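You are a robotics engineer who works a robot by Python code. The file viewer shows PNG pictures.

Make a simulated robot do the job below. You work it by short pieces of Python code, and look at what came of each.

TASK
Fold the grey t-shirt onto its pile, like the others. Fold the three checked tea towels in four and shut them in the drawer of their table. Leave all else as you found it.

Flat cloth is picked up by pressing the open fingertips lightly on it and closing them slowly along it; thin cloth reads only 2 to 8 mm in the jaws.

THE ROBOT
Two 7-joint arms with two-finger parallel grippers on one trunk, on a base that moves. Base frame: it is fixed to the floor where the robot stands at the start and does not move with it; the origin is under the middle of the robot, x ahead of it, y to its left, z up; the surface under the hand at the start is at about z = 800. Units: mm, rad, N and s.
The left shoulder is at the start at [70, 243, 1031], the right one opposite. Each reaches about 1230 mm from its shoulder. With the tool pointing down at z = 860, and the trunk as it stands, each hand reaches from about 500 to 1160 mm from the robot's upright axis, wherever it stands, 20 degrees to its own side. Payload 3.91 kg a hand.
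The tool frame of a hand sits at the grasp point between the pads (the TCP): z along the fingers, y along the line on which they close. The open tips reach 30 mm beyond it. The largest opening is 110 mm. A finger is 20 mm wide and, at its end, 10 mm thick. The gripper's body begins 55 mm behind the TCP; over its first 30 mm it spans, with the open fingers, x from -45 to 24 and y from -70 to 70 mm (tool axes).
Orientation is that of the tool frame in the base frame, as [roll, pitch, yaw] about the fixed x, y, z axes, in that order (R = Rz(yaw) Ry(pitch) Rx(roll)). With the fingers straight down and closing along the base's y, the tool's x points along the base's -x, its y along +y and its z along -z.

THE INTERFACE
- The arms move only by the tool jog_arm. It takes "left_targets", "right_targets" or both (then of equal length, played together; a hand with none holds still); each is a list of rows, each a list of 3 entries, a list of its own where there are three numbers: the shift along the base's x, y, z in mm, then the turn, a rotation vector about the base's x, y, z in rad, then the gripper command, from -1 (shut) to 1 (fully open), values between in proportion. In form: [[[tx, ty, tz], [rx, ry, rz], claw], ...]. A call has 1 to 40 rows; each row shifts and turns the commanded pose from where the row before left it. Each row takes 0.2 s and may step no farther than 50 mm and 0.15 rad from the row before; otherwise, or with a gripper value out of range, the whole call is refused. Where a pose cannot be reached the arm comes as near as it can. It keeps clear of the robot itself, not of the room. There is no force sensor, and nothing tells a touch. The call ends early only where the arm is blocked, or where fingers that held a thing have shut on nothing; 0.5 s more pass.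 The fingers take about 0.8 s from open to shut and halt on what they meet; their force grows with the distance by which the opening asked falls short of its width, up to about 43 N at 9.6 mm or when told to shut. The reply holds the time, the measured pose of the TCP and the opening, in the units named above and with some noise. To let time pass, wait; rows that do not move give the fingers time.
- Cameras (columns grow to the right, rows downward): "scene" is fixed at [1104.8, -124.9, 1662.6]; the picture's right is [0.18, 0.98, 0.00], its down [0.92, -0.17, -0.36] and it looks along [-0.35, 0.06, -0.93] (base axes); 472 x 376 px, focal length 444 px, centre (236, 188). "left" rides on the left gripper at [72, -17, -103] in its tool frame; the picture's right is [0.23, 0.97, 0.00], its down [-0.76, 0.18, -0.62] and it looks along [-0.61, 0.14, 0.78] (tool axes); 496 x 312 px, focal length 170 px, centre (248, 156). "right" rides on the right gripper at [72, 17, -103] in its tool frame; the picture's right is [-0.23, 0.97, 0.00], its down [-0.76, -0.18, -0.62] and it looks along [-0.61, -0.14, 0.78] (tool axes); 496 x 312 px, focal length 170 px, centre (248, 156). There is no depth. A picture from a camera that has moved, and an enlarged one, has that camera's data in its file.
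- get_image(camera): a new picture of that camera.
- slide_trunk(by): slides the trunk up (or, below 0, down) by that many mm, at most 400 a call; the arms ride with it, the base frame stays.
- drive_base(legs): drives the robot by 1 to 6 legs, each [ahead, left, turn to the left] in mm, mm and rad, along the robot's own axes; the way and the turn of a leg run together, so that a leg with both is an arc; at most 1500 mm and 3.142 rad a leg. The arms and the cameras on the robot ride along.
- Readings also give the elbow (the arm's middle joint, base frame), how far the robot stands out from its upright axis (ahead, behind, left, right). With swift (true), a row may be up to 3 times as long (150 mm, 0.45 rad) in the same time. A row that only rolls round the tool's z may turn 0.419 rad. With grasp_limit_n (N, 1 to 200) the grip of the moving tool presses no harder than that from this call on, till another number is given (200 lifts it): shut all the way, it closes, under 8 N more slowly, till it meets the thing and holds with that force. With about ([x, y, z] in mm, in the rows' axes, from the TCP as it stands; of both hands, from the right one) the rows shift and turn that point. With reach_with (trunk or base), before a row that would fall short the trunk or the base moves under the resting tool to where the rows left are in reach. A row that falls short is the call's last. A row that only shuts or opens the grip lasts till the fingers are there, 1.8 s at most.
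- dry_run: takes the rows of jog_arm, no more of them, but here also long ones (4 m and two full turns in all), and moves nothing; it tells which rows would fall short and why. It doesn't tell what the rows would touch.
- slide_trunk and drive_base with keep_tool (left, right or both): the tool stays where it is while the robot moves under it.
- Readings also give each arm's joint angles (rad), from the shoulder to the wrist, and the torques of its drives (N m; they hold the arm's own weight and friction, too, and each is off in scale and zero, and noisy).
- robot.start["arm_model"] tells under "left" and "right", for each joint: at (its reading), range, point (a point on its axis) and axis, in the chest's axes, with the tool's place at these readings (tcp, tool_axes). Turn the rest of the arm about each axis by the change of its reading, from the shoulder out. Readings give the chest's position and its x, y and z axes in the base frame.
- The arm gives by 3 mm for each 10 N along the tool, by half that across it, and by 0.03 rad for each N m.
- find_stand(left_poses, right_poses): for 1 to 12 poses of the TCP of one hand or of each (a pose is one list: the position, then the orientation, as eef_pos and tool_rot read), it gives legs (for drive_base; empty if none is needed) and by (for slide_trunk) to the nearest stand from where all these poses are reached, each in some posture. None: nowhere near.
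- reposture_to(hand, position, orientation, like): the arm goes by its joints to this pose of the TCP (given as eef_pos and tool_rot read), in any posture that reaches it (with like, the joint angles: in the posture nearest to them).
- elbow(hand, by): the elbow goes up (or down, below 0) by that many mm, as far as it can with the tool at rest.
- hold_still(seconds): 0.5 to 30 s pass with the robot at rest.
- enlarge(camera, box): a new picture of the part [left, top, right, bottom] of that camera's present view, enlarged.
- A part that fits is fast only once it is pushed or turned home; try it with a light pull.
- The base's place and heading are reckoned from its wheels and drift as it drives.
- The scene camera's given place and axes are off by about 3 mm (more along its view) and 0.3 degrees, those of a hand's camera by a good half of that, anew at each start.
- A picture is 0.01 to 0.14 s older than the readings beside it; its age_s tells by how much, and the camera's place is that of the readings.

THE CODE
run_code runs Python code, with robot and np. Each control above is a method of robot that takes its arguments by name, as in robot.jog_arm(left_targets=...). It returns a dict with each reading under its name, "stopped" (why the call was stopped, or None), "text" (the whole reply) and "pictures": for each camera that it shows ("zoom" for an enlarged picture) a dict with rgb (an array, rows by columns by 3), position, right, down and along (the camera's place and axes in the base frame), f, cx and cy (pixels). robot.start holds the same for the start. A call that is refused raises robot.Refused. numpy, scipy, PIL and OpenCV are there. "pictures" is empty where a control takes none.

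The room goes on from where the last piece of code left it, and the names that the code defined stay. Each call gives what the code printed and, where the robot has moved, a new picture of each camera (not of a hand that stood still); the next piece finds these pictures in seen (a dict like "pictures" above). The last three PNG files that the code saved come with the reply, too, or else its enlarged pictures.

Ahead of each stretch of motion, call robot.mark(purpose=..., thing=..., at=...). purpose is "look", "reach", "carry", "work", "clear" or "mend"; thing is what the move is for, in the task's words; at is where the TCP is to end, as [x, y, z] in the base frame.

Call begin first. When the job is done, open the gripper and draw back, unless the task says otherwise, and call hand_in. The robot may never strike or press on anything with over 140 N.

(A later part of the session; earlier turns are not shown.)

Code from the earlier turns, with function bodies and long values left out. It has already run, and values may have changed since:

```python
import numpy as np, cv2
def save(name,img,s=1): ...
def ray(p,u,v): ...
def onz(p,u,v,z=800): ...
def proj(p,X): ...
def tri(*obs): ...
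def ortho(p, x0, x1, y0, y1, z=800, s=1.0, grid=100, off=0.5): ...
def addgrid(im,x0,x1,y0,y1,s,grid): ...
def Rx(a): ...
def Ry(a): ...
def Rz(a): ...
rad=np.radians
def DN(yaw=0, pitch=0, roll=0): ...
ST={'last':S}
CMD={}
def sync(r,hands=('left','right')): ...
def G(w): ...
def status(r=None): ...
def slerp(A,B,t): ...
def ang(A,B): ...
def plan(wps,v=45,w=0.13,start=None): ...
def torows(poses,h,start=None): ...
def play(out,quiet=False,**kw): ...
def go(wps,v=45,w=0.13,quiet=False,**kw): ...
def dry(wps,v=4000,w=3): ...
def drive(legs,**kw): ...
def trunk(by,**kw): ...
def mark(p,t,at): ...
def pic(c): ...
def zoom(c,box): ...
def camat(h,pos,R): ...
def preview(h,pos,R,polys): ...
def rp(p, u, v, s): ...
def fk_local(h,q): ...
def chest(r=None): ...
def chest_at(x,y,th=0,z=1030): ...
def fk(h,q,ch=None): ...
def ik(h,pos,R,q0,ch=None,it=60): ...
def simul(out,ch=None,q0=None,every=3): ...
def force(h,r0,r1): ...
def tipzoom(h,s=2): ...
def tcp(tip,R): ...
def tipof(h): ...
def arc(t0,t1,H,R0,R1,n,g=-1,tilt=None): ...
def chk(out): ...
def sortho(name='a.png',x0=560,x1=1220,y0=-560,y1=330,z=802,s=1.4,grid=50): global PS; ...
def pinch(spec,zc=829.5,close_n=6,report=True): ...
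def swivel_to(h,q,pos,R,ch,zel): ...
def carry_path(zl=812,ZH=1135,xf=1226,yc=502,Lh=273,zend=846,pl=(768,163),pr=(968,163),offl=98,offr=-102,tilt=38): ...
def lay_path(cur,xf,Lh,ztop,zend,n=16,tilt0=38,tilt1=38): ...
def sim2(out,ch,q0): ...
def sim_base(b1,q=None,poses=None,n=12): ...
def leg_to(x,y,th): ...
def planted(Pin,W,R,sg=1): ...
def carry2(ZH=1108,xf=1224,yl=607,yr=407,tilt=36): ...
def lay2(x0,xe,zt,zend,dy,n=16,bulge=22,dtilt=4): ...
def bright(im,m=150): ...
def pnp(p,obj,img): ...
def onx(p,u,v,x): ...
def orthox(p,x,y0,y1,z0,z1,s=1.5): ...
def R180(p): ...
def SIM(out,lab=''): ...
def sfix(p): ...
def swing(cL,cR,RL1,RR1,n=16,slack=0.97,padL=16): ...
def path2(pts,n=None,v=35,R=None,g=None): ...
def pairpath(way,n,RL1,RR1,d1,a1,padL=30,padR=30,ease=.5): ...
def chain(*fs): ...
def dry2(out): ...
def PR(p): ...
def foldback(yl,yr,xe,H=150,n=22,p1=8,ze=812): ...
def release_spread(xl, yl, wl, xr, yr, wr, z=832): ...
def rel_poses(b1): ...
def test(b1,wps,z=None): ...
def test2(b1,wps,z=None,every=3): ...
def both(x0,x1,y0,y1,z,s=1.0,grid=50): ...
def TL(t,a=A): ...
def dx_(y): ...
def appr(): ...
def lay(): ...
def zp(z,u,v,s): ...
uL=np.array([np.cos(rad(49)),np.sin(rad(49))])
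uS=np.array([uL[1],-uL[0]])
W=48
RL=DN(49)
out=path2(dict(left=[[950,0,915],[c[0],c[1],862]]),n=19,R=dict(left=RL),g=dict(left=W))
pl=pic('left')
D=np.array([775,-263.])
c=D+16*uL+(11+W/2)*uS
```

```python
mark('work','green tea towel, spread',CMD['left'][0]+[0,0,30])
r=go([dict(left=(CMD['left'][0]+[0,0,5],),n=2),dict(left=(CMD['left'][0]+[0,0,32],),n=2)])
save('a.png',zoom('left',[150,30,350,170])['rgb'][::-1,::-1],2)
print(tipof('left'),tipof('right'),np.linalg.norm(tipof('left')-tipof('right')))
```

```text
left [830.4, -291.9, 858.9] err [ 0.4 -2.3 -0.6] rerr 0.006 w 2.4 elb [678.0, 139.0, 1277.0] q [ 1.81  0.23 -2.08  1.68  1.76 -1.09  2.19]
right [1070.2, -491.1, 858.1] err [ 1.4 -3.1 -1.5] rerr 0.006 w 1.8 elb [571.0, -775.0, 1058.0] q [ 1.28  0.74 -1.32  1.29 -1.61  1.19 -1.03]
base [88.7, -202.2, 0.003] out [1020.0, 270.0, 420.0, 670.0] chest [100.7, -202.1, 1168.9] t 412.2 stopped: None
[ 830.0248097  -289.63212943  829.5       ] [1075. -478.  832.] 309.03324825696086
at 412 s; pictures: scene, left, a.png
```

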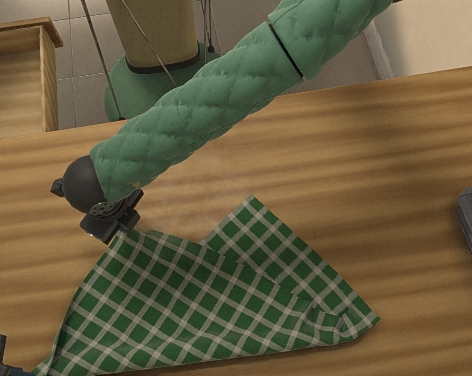

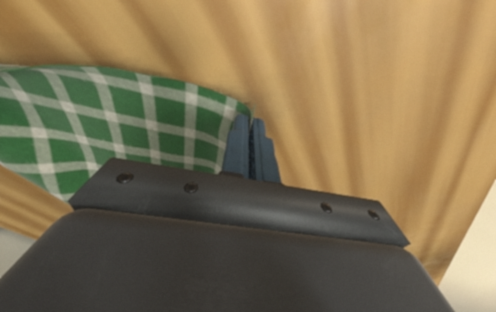

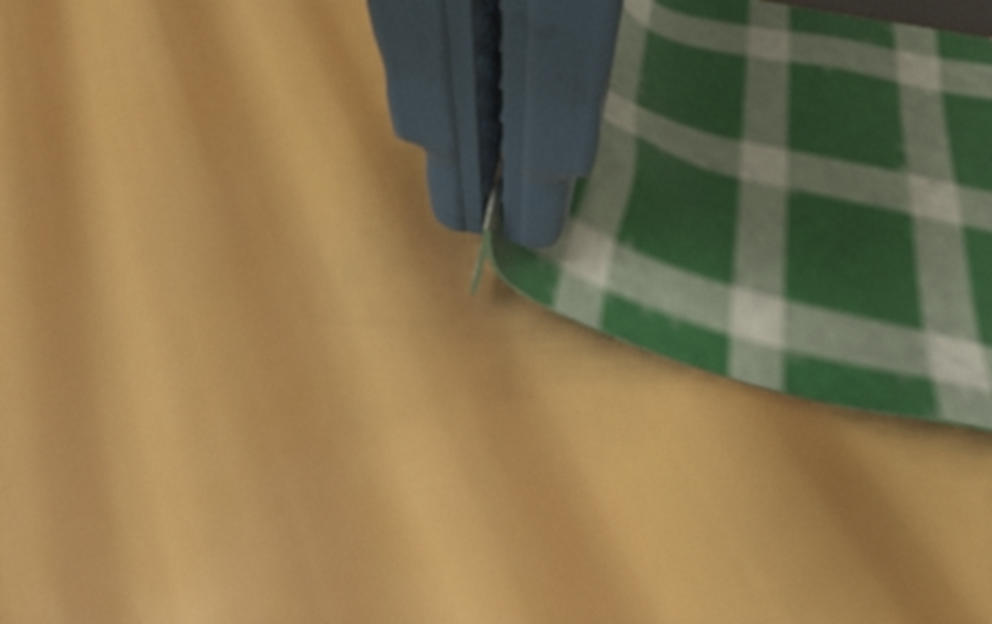

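```python
def RG(p,tow=-20): return Ry(-rad(p))@DN(-90,tow)
for p1,x1 in [(25,565),(15,560),(30,580)]:
    out=chain(lambda:pairpath([[900,-340,1080],[740,-240,1330],[x1,-190,1400]],22,DN(0,p1),RG(p1),320,90),
              lambda:pairpath([[540,-190,1240]],6,DN(0,8),RG(8),322,90))
    print(p1);chk(out);SIM(out);dry2(out)
```

```text
25
left 28 max step 46.6 0.062
right 28 max step 50.9 0.062
 left err 0.001 elb y 142.0 457.0 zmin 1284.0 q end [ 2.43  0.94 -1.76  2.38  2.15 -1.55  1.39] qmin [ 1.82  0.24 -2.08  1.68  1.78 -1.65  1.31] qmax [ 2.59  0.94 -1.66  2.38  2.15 -1.11  2.16]
 right err 0.000 elb y -885.0 -776.0 zmin 1060.0 q end [ 1.78  1.02 -1.05  2.41 -1.07  1.57 -0.08] qmin [ 1.29  0.73 -1.32  1.29 -1.59  1.21 -1.04] qmax [ 1.98  1.02 -0.97  2.41 -1.07  1.69 -0.08]
every row is in reach
15
left 28 max step 47.0 0.052
right 28 max step 51.2 0.025
 left err 0.001 elb y 142.0 458.0 zmin 1283.0 q end [ 2.4   0.94 -1.72  2.38  2.14 -1.57  1.4 ] qmin [ 1.82  0.24 -2.08  1.68  1.78 -1.72  1.3 ] qmax [ 2.53  0.94 -1.62  2.38  2.21 -1.11  2.15]
 right err 0.000 elb y -885.0 -775.0 zmin 1060.0 q end [ 1.78  1.02 -1.05  2.41 -1.07  1.57 -0.08] qmin [ 1.3   0.73 -1.32  1.29 -1.59  1.22 -1.04] qmax [ 1.98  1.02 -0.98  2.41 -1.01  1.73 -0.08]
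every row is in reach
30
left 28 max step 45.3 0.080
right 28 max step 49.9 0.080
 left err 0.001 elb y 141.0 456.0 zmin 1284.0 q end [ 2.45  0.93 -1.78  2.38  2.15 -1.54  1.38] qmin [ 1.82  0.24 -2.08  1.68  1.77 -1.6   1.31] qmax [ 2.61  0.93 -1.69  2.38  2.15 -1.11  2.16]
 right err 0.000 elb y -885.0 -776.0 zmin 1060.0 q end [ 1.78  1.02 -1.05  2.41 -1.07  1.57 -0.08] qmin [ 1.29  0.73 -1.32  1.29 -1.6   1.21 -1.04] qmax [ 1.98  1.02 -0.97  2.41 -1.07  1.67 -0.08]
every row is in reach
at 412 s; pictures: scene
```

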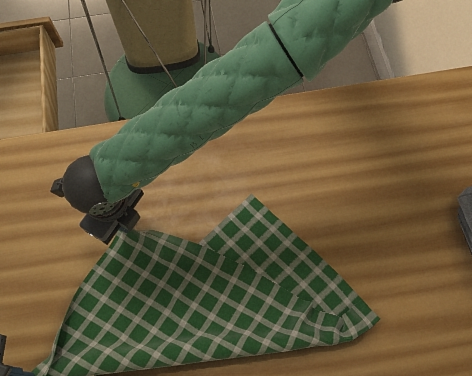

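```python
out=pairpath([[900,-340,1080],[740,-240,1330],[555,-190,1400]],24,DN(0,18),RG(18),320,90);chk(out)
mark('work','green tea towel, spread',out['left'][-1][0])
r=play(out)
ps=pic('scene');pl=pic('left');pr=pic('right')
save('a.png',ps['rgb'],2);save('b.png',np.vstack([pl['rgb'][::-1,::-1],pr['rgb'][::-1,::-1]]),2)
```

```text
left 24 max step 43.5 0.049
right 24 max step 47.3 0.007
left [544.3, -32.1, 1429.5] err [-1.4 -2.1  1. ] rerr 0.005 w 2.4 elb [361.0, 437.0, 1482.0] q [ 2.56  0.88 -1.62  2.17  2.19 -1.71  1.32]
right [545.9, -361.6, 1426.6] err [-0.4 -1.3 -0.2] rerr 0.005 w 1.8 elb [475.0, -850.0, 1333.0] q [ 1.99  0.92 -0.97  2.2  -1.03  1.71 -0.11]
base [88.6, -202.2, 0.003] out [500.0, 270.0, 710.0, 750.0] chest [95.0, -199.2, 1169.0] t 418.4 stopped: None
at 420 s; pictures: scene, right, left, a.png, b.png
```

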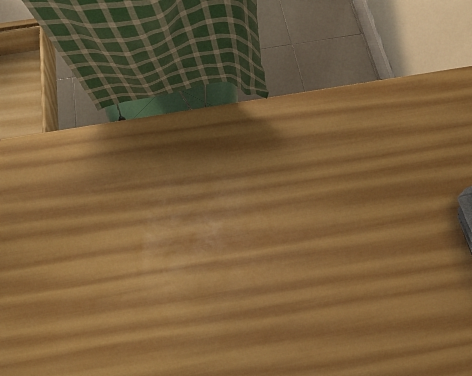

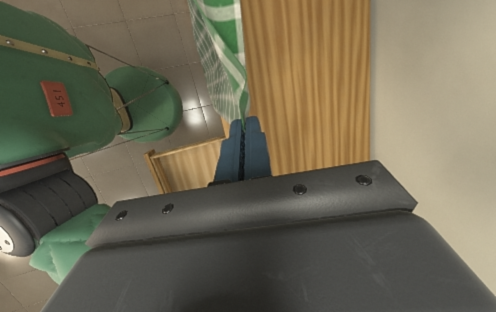

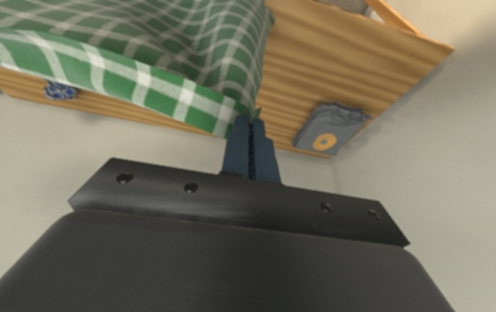

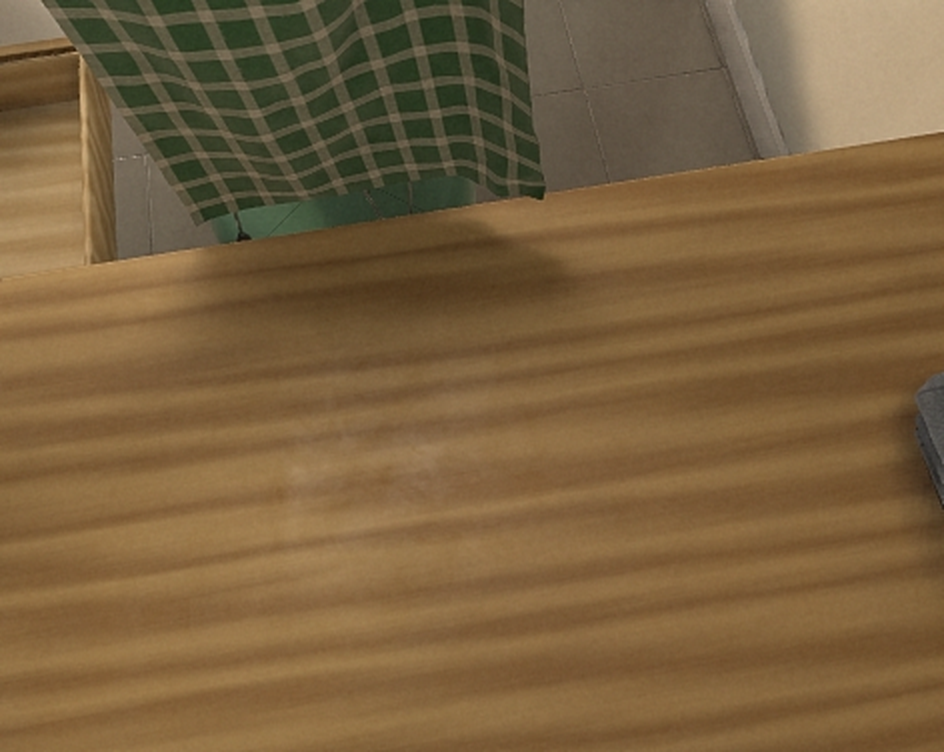

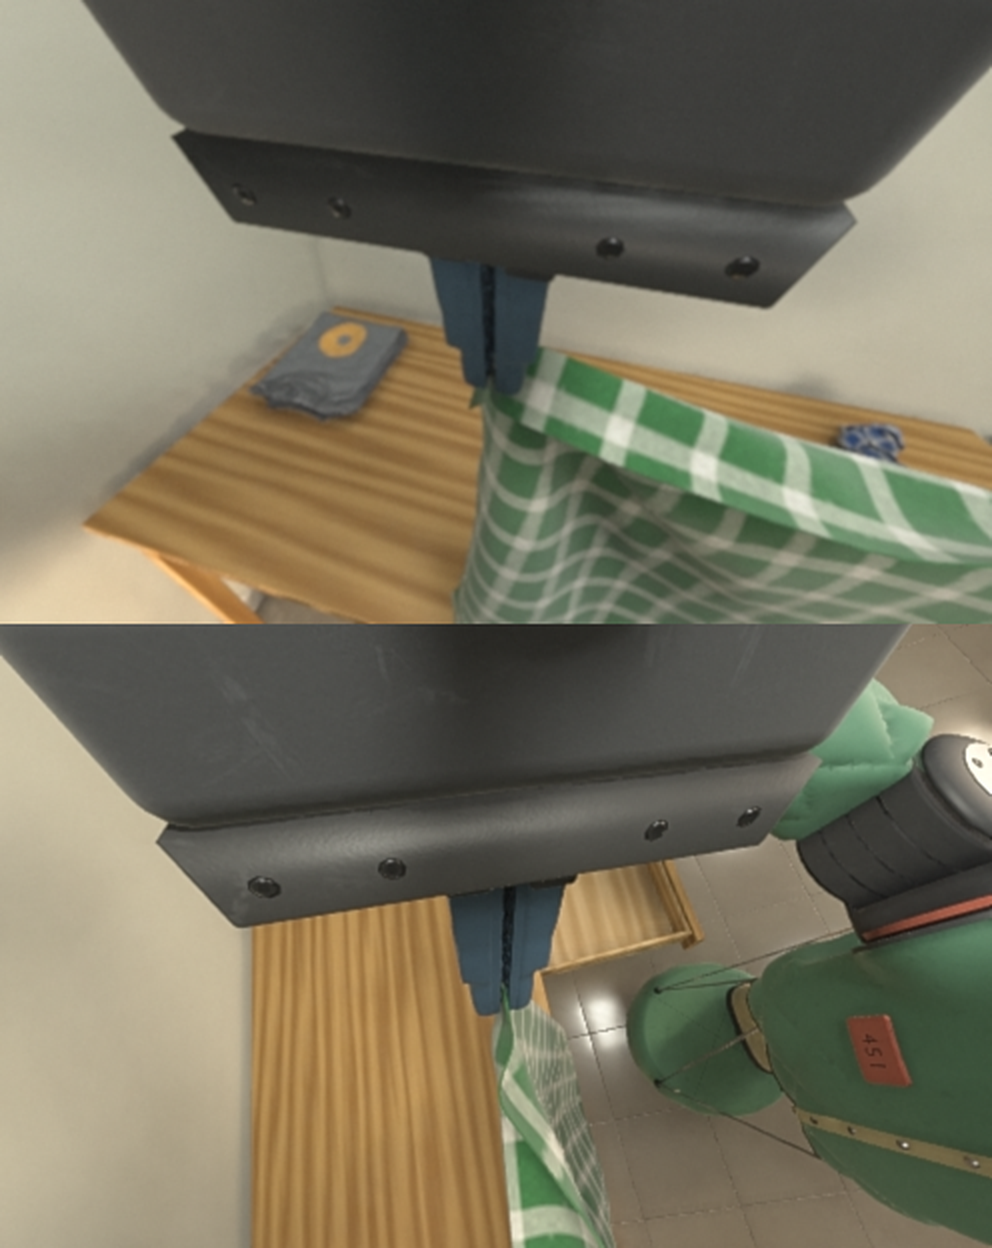

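```python
P=sfix(ps)
for zz in (840,860,880): print(zz,onz(P,272.5,99,zz).round(),onz(P,100,112,zz).round(),onz(P,230,88,zz).round())
print(tri((P,272.5,99),(pl,273,20)))
def drag():
    return chain(lambda:pairpath([[522,-190,1350],[520,-190,1240]],7,DN(0,0),RG(0),328,90,ease=.3),
       lambda:pairpath([[640,-190,1130],[850,-190,985],[1050,-190,895],[1190,-190,860]],24,DN(0,15),RG(5),330,90,ease=.3))
out=drag();chk(out);SIM(out);dry2(out)
```

```text
840 [604.  39. 840.] [ 570. -329.  840.] [561. -47. 840.]
860 [616.  35. 860.] [ 583. -324.  860.] [574. -49. 860.]
880 [629.  30. 880.] [ 596. -319.  880.] [587. -51. 880.]
(array([628.66046181,  26.84072134, 880.23910531]), [3.42431591430301, 3.424315914302985])
left 31 max step 37.7 0.052
right 31 max step 37.9 0.052
 left err 0.000 elb y 167.0 458.0 zmin 1174.0 q end [ 1.6   0.29 -1.92  0.8   1.71 -1.12  0.52] qmin [ 1.6   0.29 -2.    0.8   1.62 -1.7   0.52] qmax [ 2.54  0.93 -1.63  2.35  2.27 -1.11  1.38]
 right err 0.000 elb y -885.0 -540.0 zmin 1083.0 q end [ 1.41  0.26 -1.34  0.56 -1.49  1.36 -1.33] qmin [ 1.37  0.26 -1.36  0.56 -1.52  1.35 -1.33] qmax [ 1.97  1.03 -0.98  2.38 -0.94  1.7  -0.06]
every row is in reach
at 422 s; pictures: scene
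```

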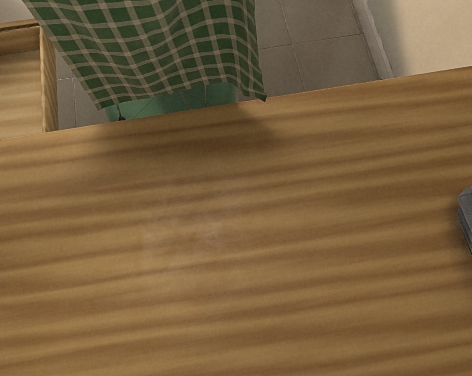

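```python
def drag():
    return chain(lambda:pairpath([[498,-190,1385],[492,-190,1330],[515,-190,1250]],10,DN(0,0),RG(0),328,91,ease=.3),
       lambda:pairpath([[640,-190,1130],[850,-190,985],[1050,-190,895],[1185,-190,860]],24,DN(0,15),RG(5),330,90,ease=.3))
out=drag();chk(out);SIM(out)
if dry2(out):
    mark('work','green tea towel, lay flat',out['left'][-1][0])
    r=play(out)
    sortho('a.png',560,1220,-480,140,s=1.5)
    save('b.png',np.vstack([pic('left')['rgb'][::-1,::-1],pic('right')['rgb'][::-1,::-1]]),1.6)
```

```text
left 34 max step 38.2 0.037
right 34 max step 38.2 0.037
 left err 0.001 elb y 173.0 458.0 zmin 1177.0 q end [ 1.61  0.3  -1.93  0.83  1.7  -1.11  0.54] qmin [ 1.61  0.3  -2.    0.83  1.62 -1.72  0.54] qmax [ 2.57  0.93 -1.61  2.35  2.33 -1.11  1.4 ]
 right err 0.001 elb y -884.0 -551.0 zmin 1083.0 q end [ 1.4   0.28 -1.35  0.6  -1.5   1.36 -1.31] qmin [ 1.37  0.28 -1.36  0.6  -1.52  1.35 -1.31] qmax [ 2.    1.03 -0.96  2.37 -0.89  1.72 -0.02]
every row is in reach
left [1178.5, -28.1, 887.8] err [ 1.3 -3.1 -1.2] rerr 0.006 w 2.4 elb [677.0, 191.0, 1191.0] q [ 1.64  0.33 -1.94  0.92  1.69 -1.1   0.59]
right [1181.8, -366.0, 887.1] err [-0.7 -0.7 -1. ] rerr 0.004 w 1.8 elb [676.0, -585.0, 1091.0] q [ 1.41  0.34 -1.35  0.74 -1.51  1.35 -1.23]
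base [88.7, -202.2, 0.003] out [1140.0, 270.0, 480.0, 480.0] chest [103.4, -199.0, 1166.0] t 429.6 stopped: None
at 430 s; pictures: scene, right, left, a.png, b.png
```

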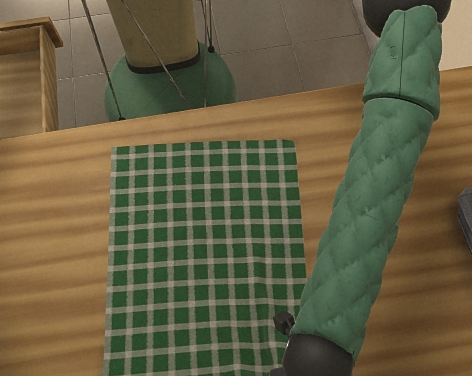

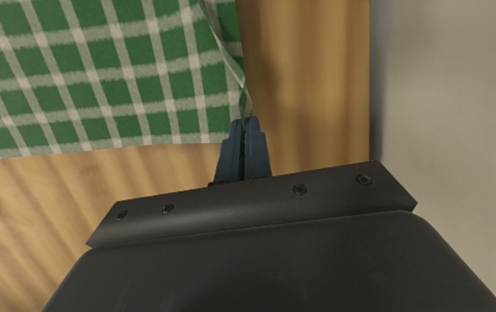

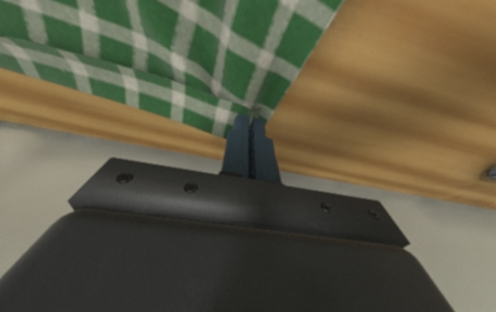

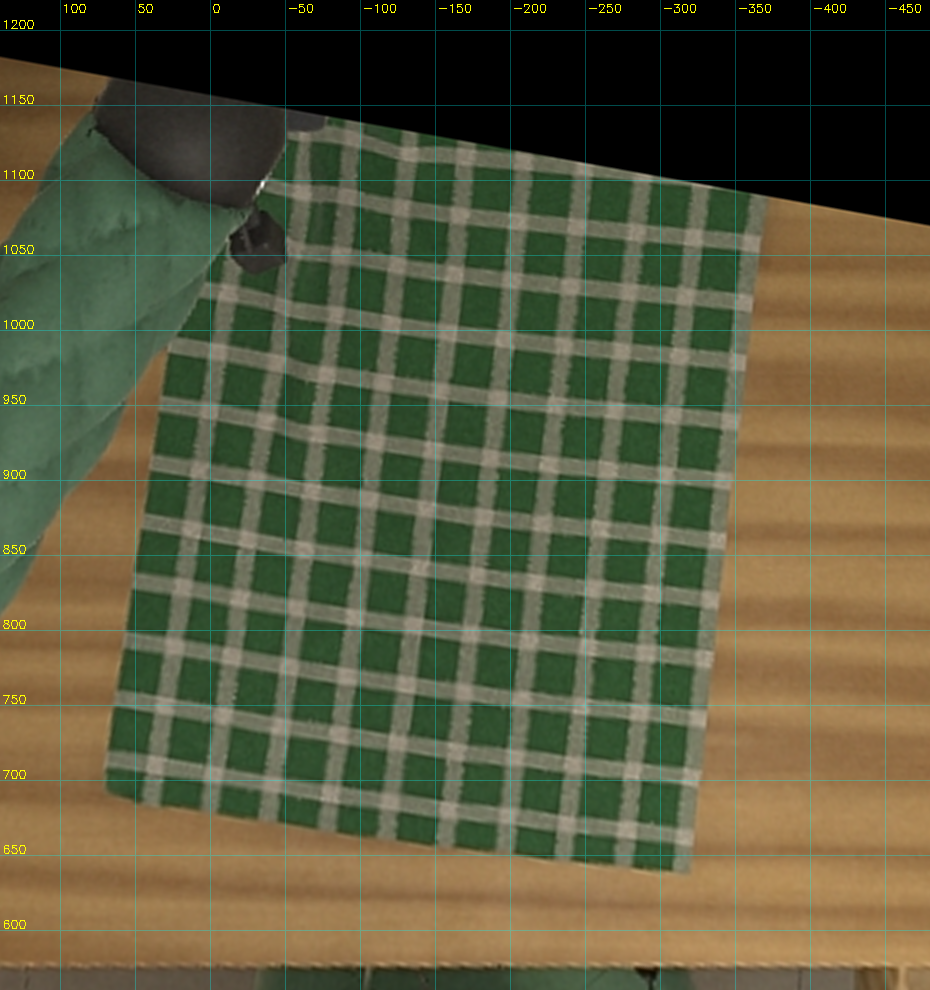

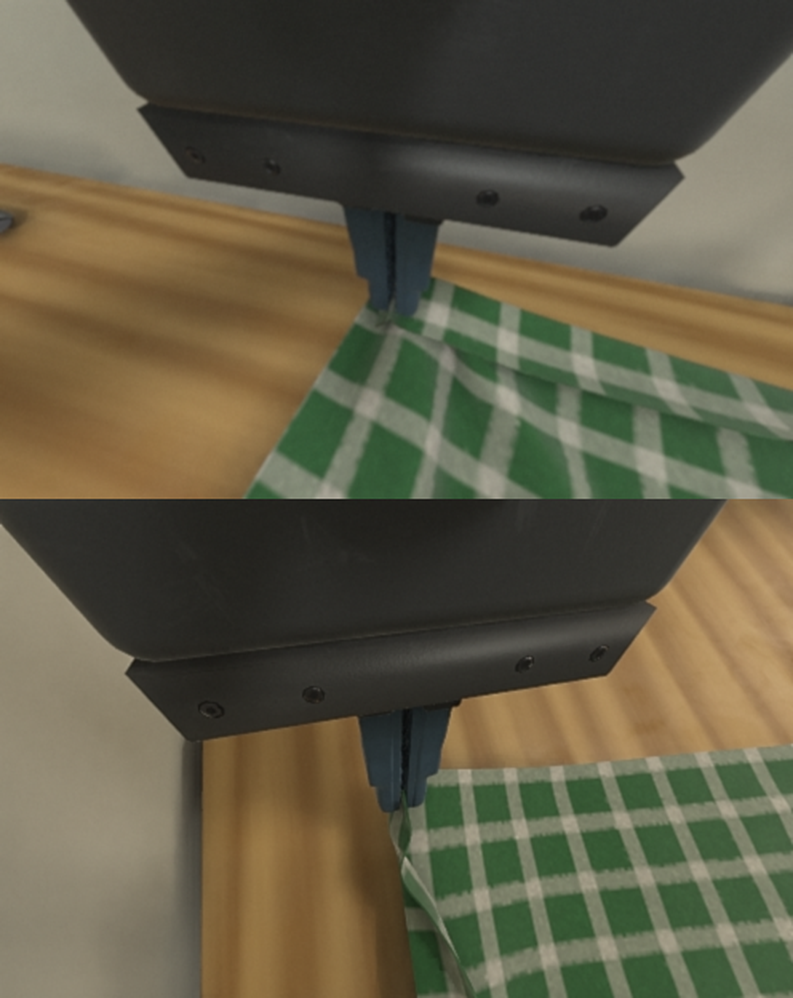

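```python
a=-7.3;u=np.array([np.cos(rad(a)),np.sin(rad(a))]);v=np.array([-u[1],u[0]])
Lc=np.array([692,69.]);Rc=np.array([638,-319.])
tL=Lc+23*u-59*v;tR=Rc+21*u+11*v;print(tL,tR,np.linalg.norm(tL-tR))
RL1=DN(a,8);RR1=Rz(rad(a))@RG(20)
def fb(tL,tR,RL1,RR1,H=150,n=22,ze=812):
    return dict(left=arc(tipof('left'),[*tL,ze],H,CMD['left'][1],RL1,n),right=arc(tipof('right'),[*tR,ze],H,CMD['right'][1],RR1,n))
out=fb(tL,tR,RL1,RR1,ze=816);chk(out);SIM(out)
print([round(np.linalg.norm(x[0]+30*x[1][:,2]-y[0]-30*y[1][:,2])) for x,y in zip(out['left'],out['right'])])
if dry2(out):
    mark('work','green tea towel, first fold',out['left'][-1][0])
    r=play(out)
    sortho('a.png',580,1080,-420,140,s=1.8)
    pl=pic('left');pr=pic('right')
    save('b.png',np.vstack([pl['rgb'][::-1,::-1],pr['rgb'][::-1,::-1]]),1.8)
```

```text
[707.31676027   7.55574189] [ 660.22749399 -310.75751791] 321.7774547175944
left 22 max step 41.9 0.010
right 22 max step 46.8 0.016
 left err 0.001 elb y 186.0 447.0 zmin 1188.0 q end [ 1.81  0.88 -2.15  2.22  1.31 -1.12  1.24] qmin [ 1.64  0.32 -2.15  0.89  1.31 -1.23  0.56] qmax [ 1.95  0.89 -1.94  2.22  1.71 -1.12  1.24]
 right err 0.001 elb y -866.0 -575.0 zmin 1040.0 q end [ 1.18  0.98 -1.53  2.4  -2.28  1.19  0.  ] qmin [ 1.18  0.32 -1.53  0.7  -2.28  1.19 -1.25] qmax [ 1.46  0.98 -1.35  2.4  -1.5   1.36  0.  ]
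[330, 330, 330, 329, 329, 329, 328, 327, 327, 326, 325, 324, 324, 323, 323, 322, 322, 322, 322, 322, 322, 322]
every row is in reach
left [703.9, 5.5, 845.1] err [ 0.7 -2.6 -0.6] rerr 0.004 w 2.4 elb [516.0, 444.0, 1235.0] q [ 1.8   0.88 -2.14  2.22  1.3  -1.12  1.24]
right [650.0, -320.8, 842.0] err [ 0.6 -1.1 -0.5] rerr 0.001 w 1.8 elb [469.0, -867.0, 1041.0] q [ 1.17  0.98 -1.52  2.4  -2.29  1.19 -0.  ]
base [88.6, -202.2, 0.003] out [660.0, 270.0, 730.0, 750.0] chest [97.0, -198.9, 1168.8] t 435.5 stopped: None
at 435 s; pictures: scene, right, left, a.png, b.png
```

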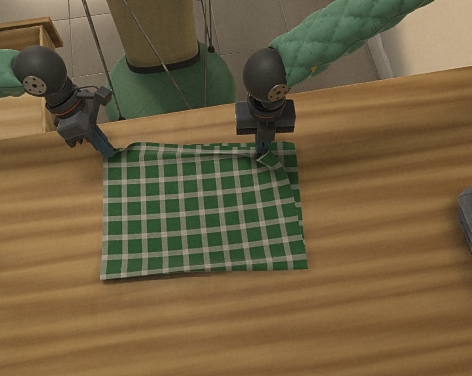

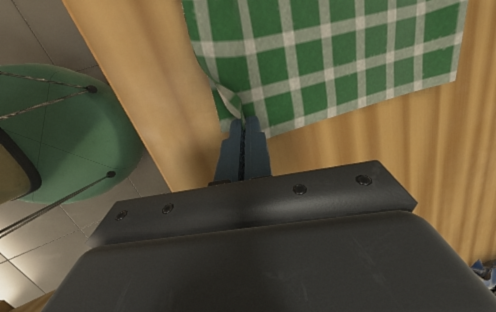

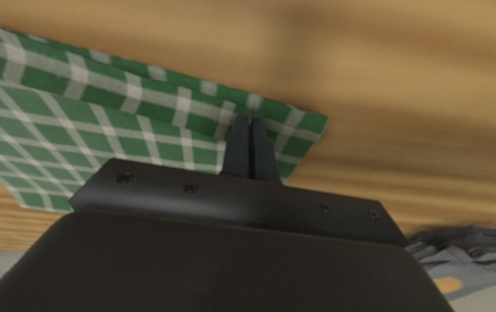

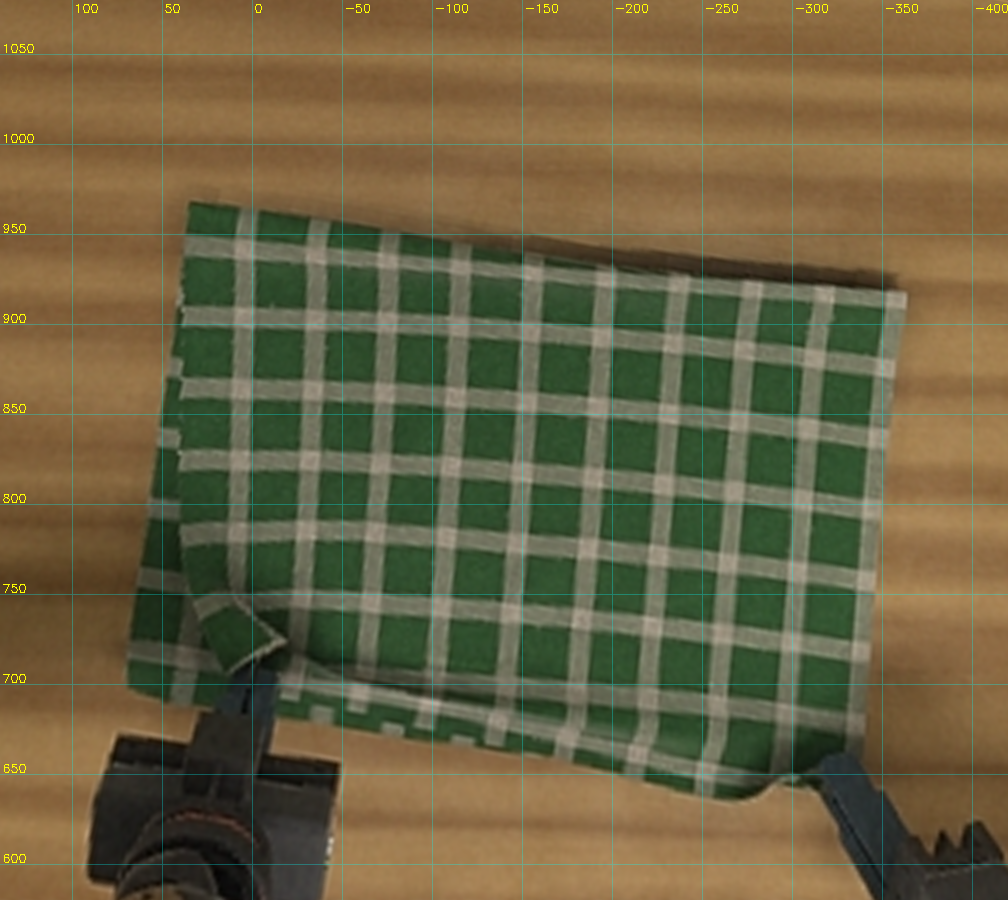

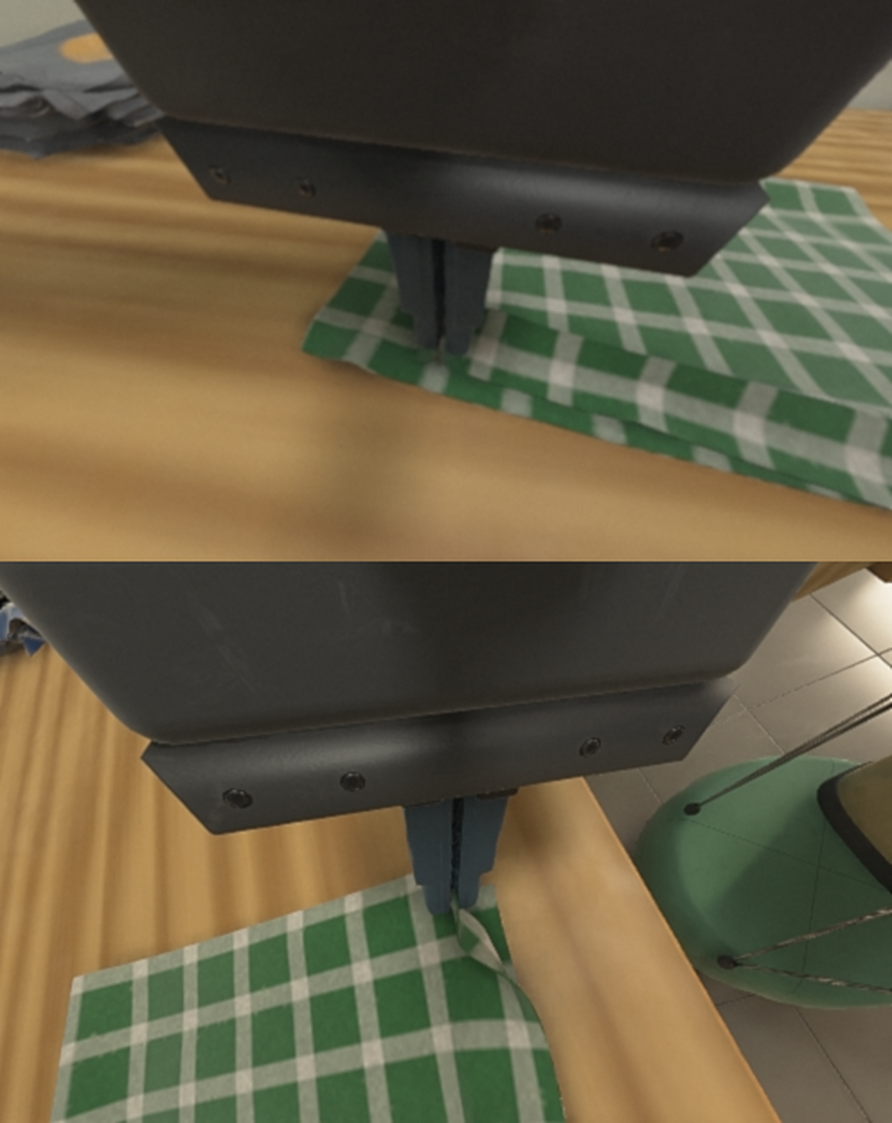

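```python
save('a.png',zoom('scene',[215,120,315,200])['rgb'],2)
save('b.png',zoom('left',[130,60,340,190])['rgb'][::-1,::-1],2)
save('c.png',zoom('scene',[85,120,175,190])['rgb'],2)
```

```text
at 435 s; pictures: a.png, b.png, c.png
```

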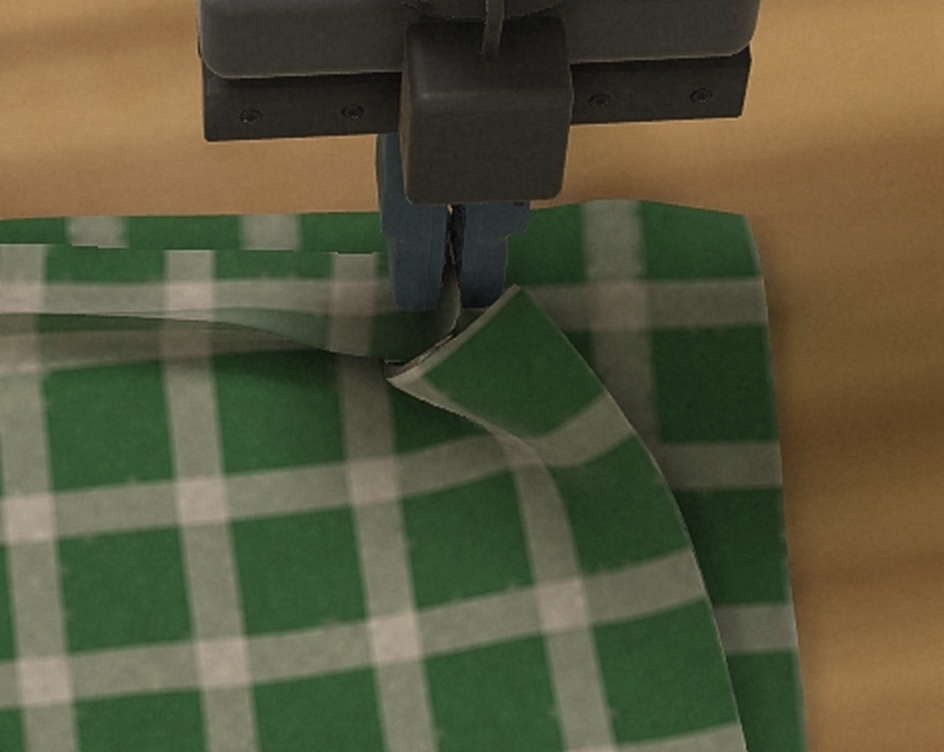

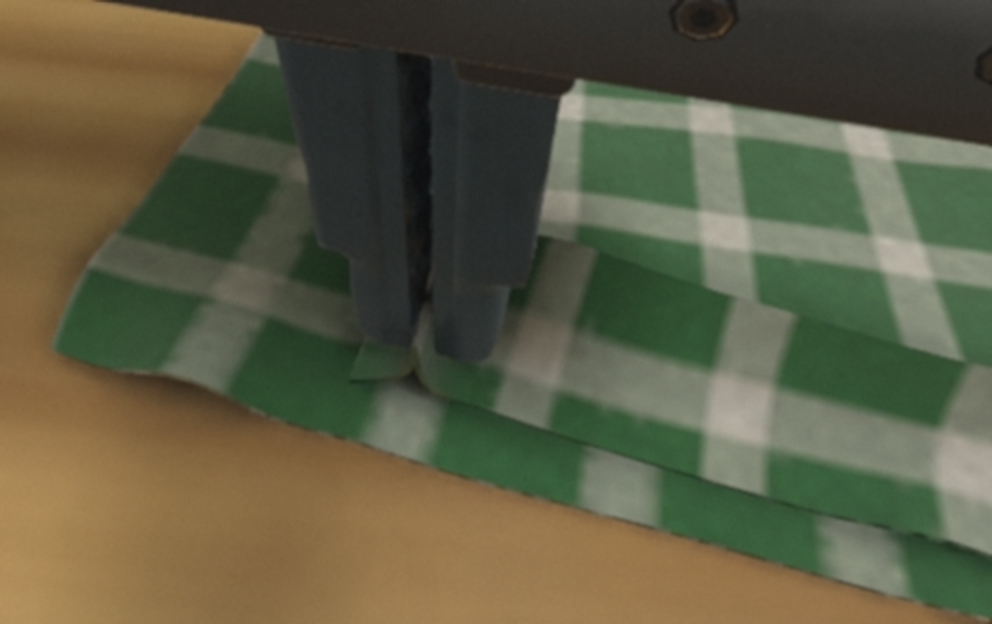

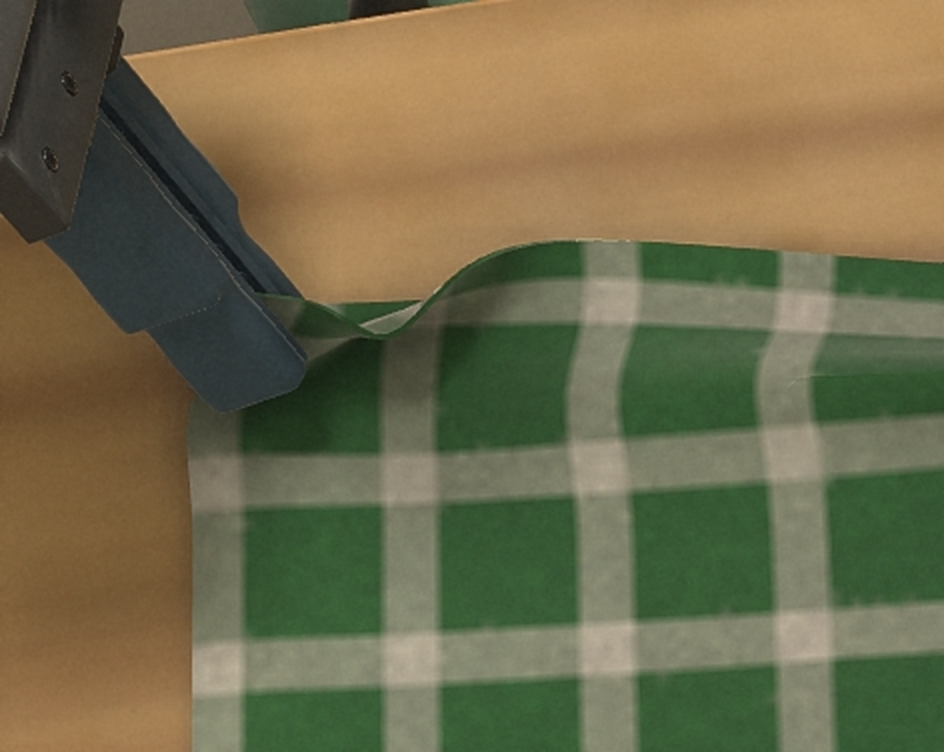

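```python
tl=tL-21*u+2*v;R0=DN(a,0);axr=RR1[:,2];pR=tcp([*(tR-2*u-4*v),808],RR1)
mark('work','green tea towel, first fold',[*tl,832])
r=go([dict(left=([*tl,838],R0),right=(pR,),n=4),dict(left=([*tl,831.5],),right=(),n=2),
      dict(left=([*(tl+v*25),831.5],None,50),right=(None,None,14),n=6),dict(left=(),right=(),n=1)],quiet=True)
mark('clear','green tea towel',[*(tl+v*25),900])
r=go([dict(left=([*(tl+v*25),860],),right=(pR-axr*35,None,20),n=3),dict(left=([*(tl+v*25+[0,0]),910],),right=(pR-axr*50+[0,0,45],None,30),n=2)])
sortho('a.png',580,1080,-420,140,s=1.8)
```

```text
left [689.8, 34.2, 910.2] err [-0.1 -2.8  0.2] rerr 0.007 w 49.8 elb [483.0, 466.0, 1265.0] q [ 1.91  0.94 -2.11  2.22  1.57 -1.24  1.09]
right [629.6, -339.1, 923.4] err [ 0.8 -0.8 -0.2] rerr 0.006 w 30.6 elb [455.0, -887.0, 1086.0] q [ 1.28  1.04 -1.46  2.49 -2.13  1.25 -0.01]
base [88.6, -202.2, 0.003] out [660.0, 270.0, 750.0, 770.0] chest [96.2, -199.0, 1169.4] t 439.8 stopped: None
at 440 s; pictures: scene, right, left, a.png
```

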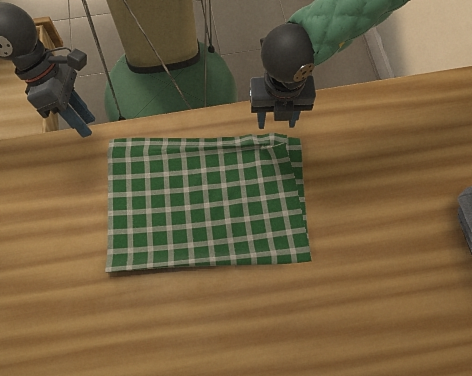

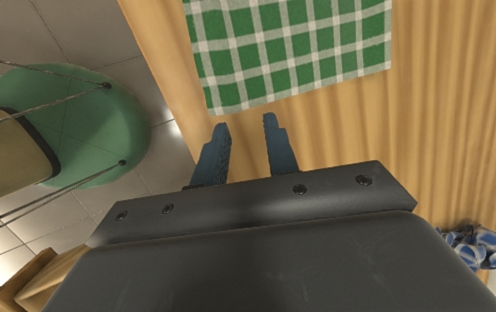

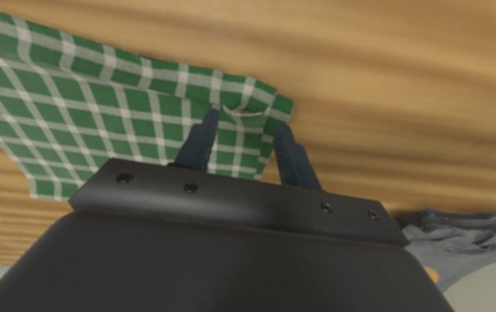

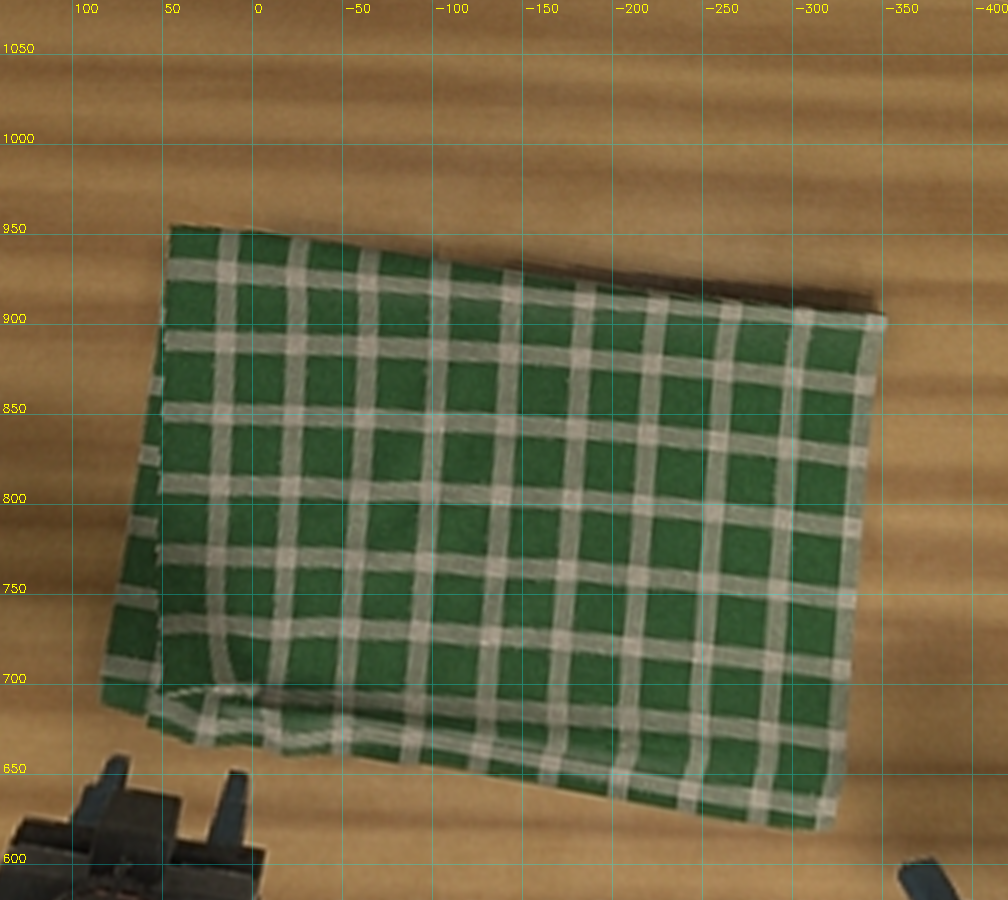

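```python
S1=sfix(zoom('scene',[190,115,315,195]));save('a.png',S1['rgb'],2)
L1=zoom('left',[120,40,320,180]);save('b.png',L1['rgb'][::-1,::-1],2)
pl=pic('left');save('c.png',ortho(pl,620,780,-160,110,z=804,s=3.5,grid=20))
```

```text
at 440 s; pictures: a.png, b.png, c.png
```

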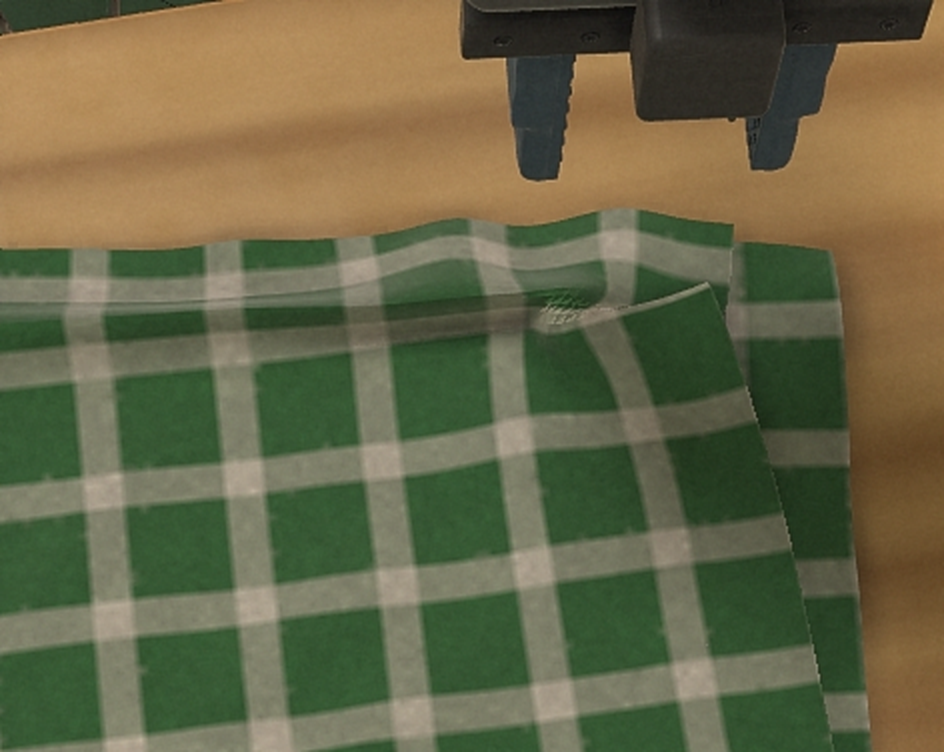

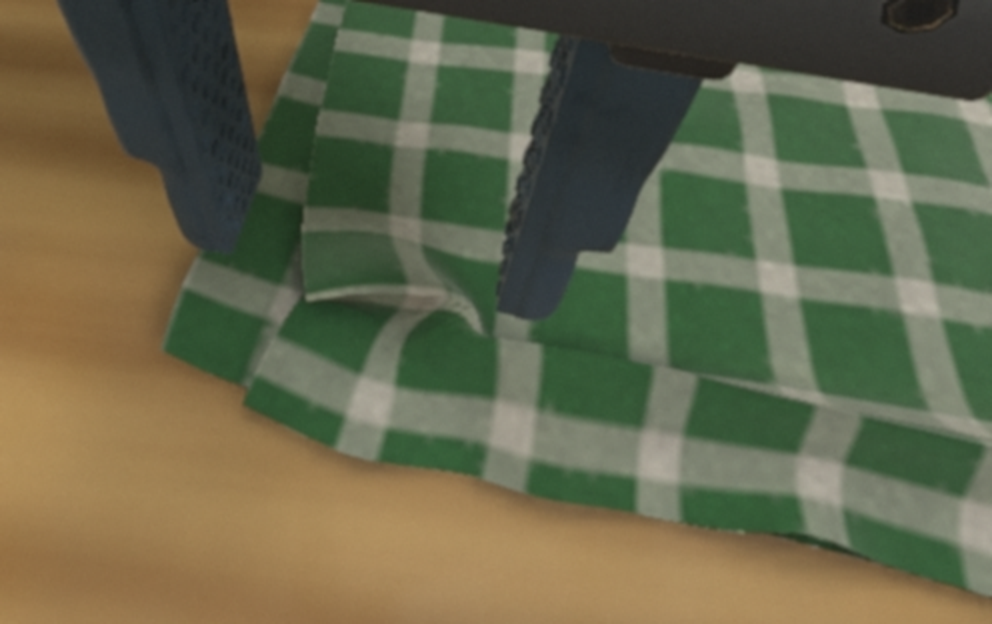

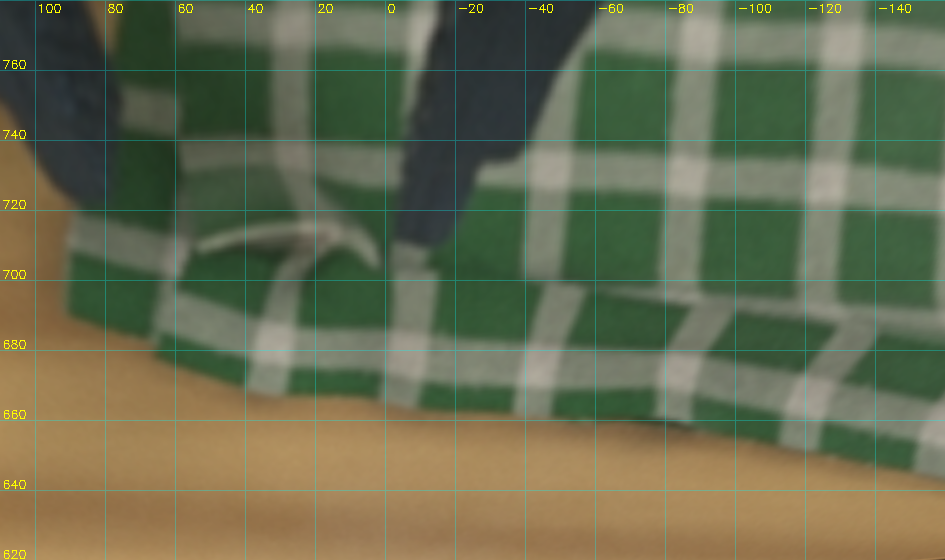

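```python
RP=Rz(rad(-8))@RG(15,0);RLs=DN(-3)
pin=np.array([712,78,803.5])
mark('mend','green tea towel, smooth the pleat out',[885,30,830])
out=path2(dict(left=[[800,32,872],[885,30,816]],right=[[680,-120,880],pin+[0,0,14]]),n=13,R=dict(left=RLs,right=RP),g=dict(left=2,right=2));chk(out);SIM(out)
if dry2(out):
    play(out,quiet=True);r0=ST['last']
    pr=pic('right');save('b.png',ortho(pr,640,800,0,160,z=802,s=4,grid=20))
    save('a.png',zoom('scene',[200,80,360,280])['rgb'],2);status()
```

```text
left 13 max step 18.3 0.007
right 13 max step 38.5 0.033
 left err 0.001 elb y 377.0 459.0 zmin 1228.0 q end [ 1.75  0.71 -2.08  1.7   1.66 -1.17  0.88] qmin [ 1.75  0.71 -2.11  1.7   1.58 -1.24  0.88] qmax [ 1.89  0.92 -2.08  2.17  1.66 -1.17  1.06]
 right err 0.000 elb y -861.0 -414.0 zmin 1036.0 q end [ 1.32  0.03 -1.59  1.71 -2.08  1.65  0.25] qmin [ 1.28  0.03 -1.59  1.71 -2.13  1.3   0.03] qmax [ 1.34  0.96 -1.47  2.45 -2.08  1.65  0.27]
every row is in reach
left [885.0, 27.3, 845.3] err [ 0.  -2.7 -0.7] rerr 0.006 w 0.0 elb [576.0, 381.0, 1231.0] q [ 1.76  0.72 -2.07  1.74  1.64 -1.18  0.9 ]
right [705.3, 78.6, 845.7] err [ 1.  -0.5 -0.8] rerr 0.005 w 0.0 elb [685.0, -417.0, 1040.0] q [ 1.33  0.03 -1.59  1.74 -2.08  1.65  0.28]
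base [88.6, -202.2, 0.003] out [860.0, 270.0, 680.0, 310.0] chest [99.6, -195.3, 1168.3] t 443.0 stopped: None
at 443 s; pictures: scene, right, left, b.png, a.png
```

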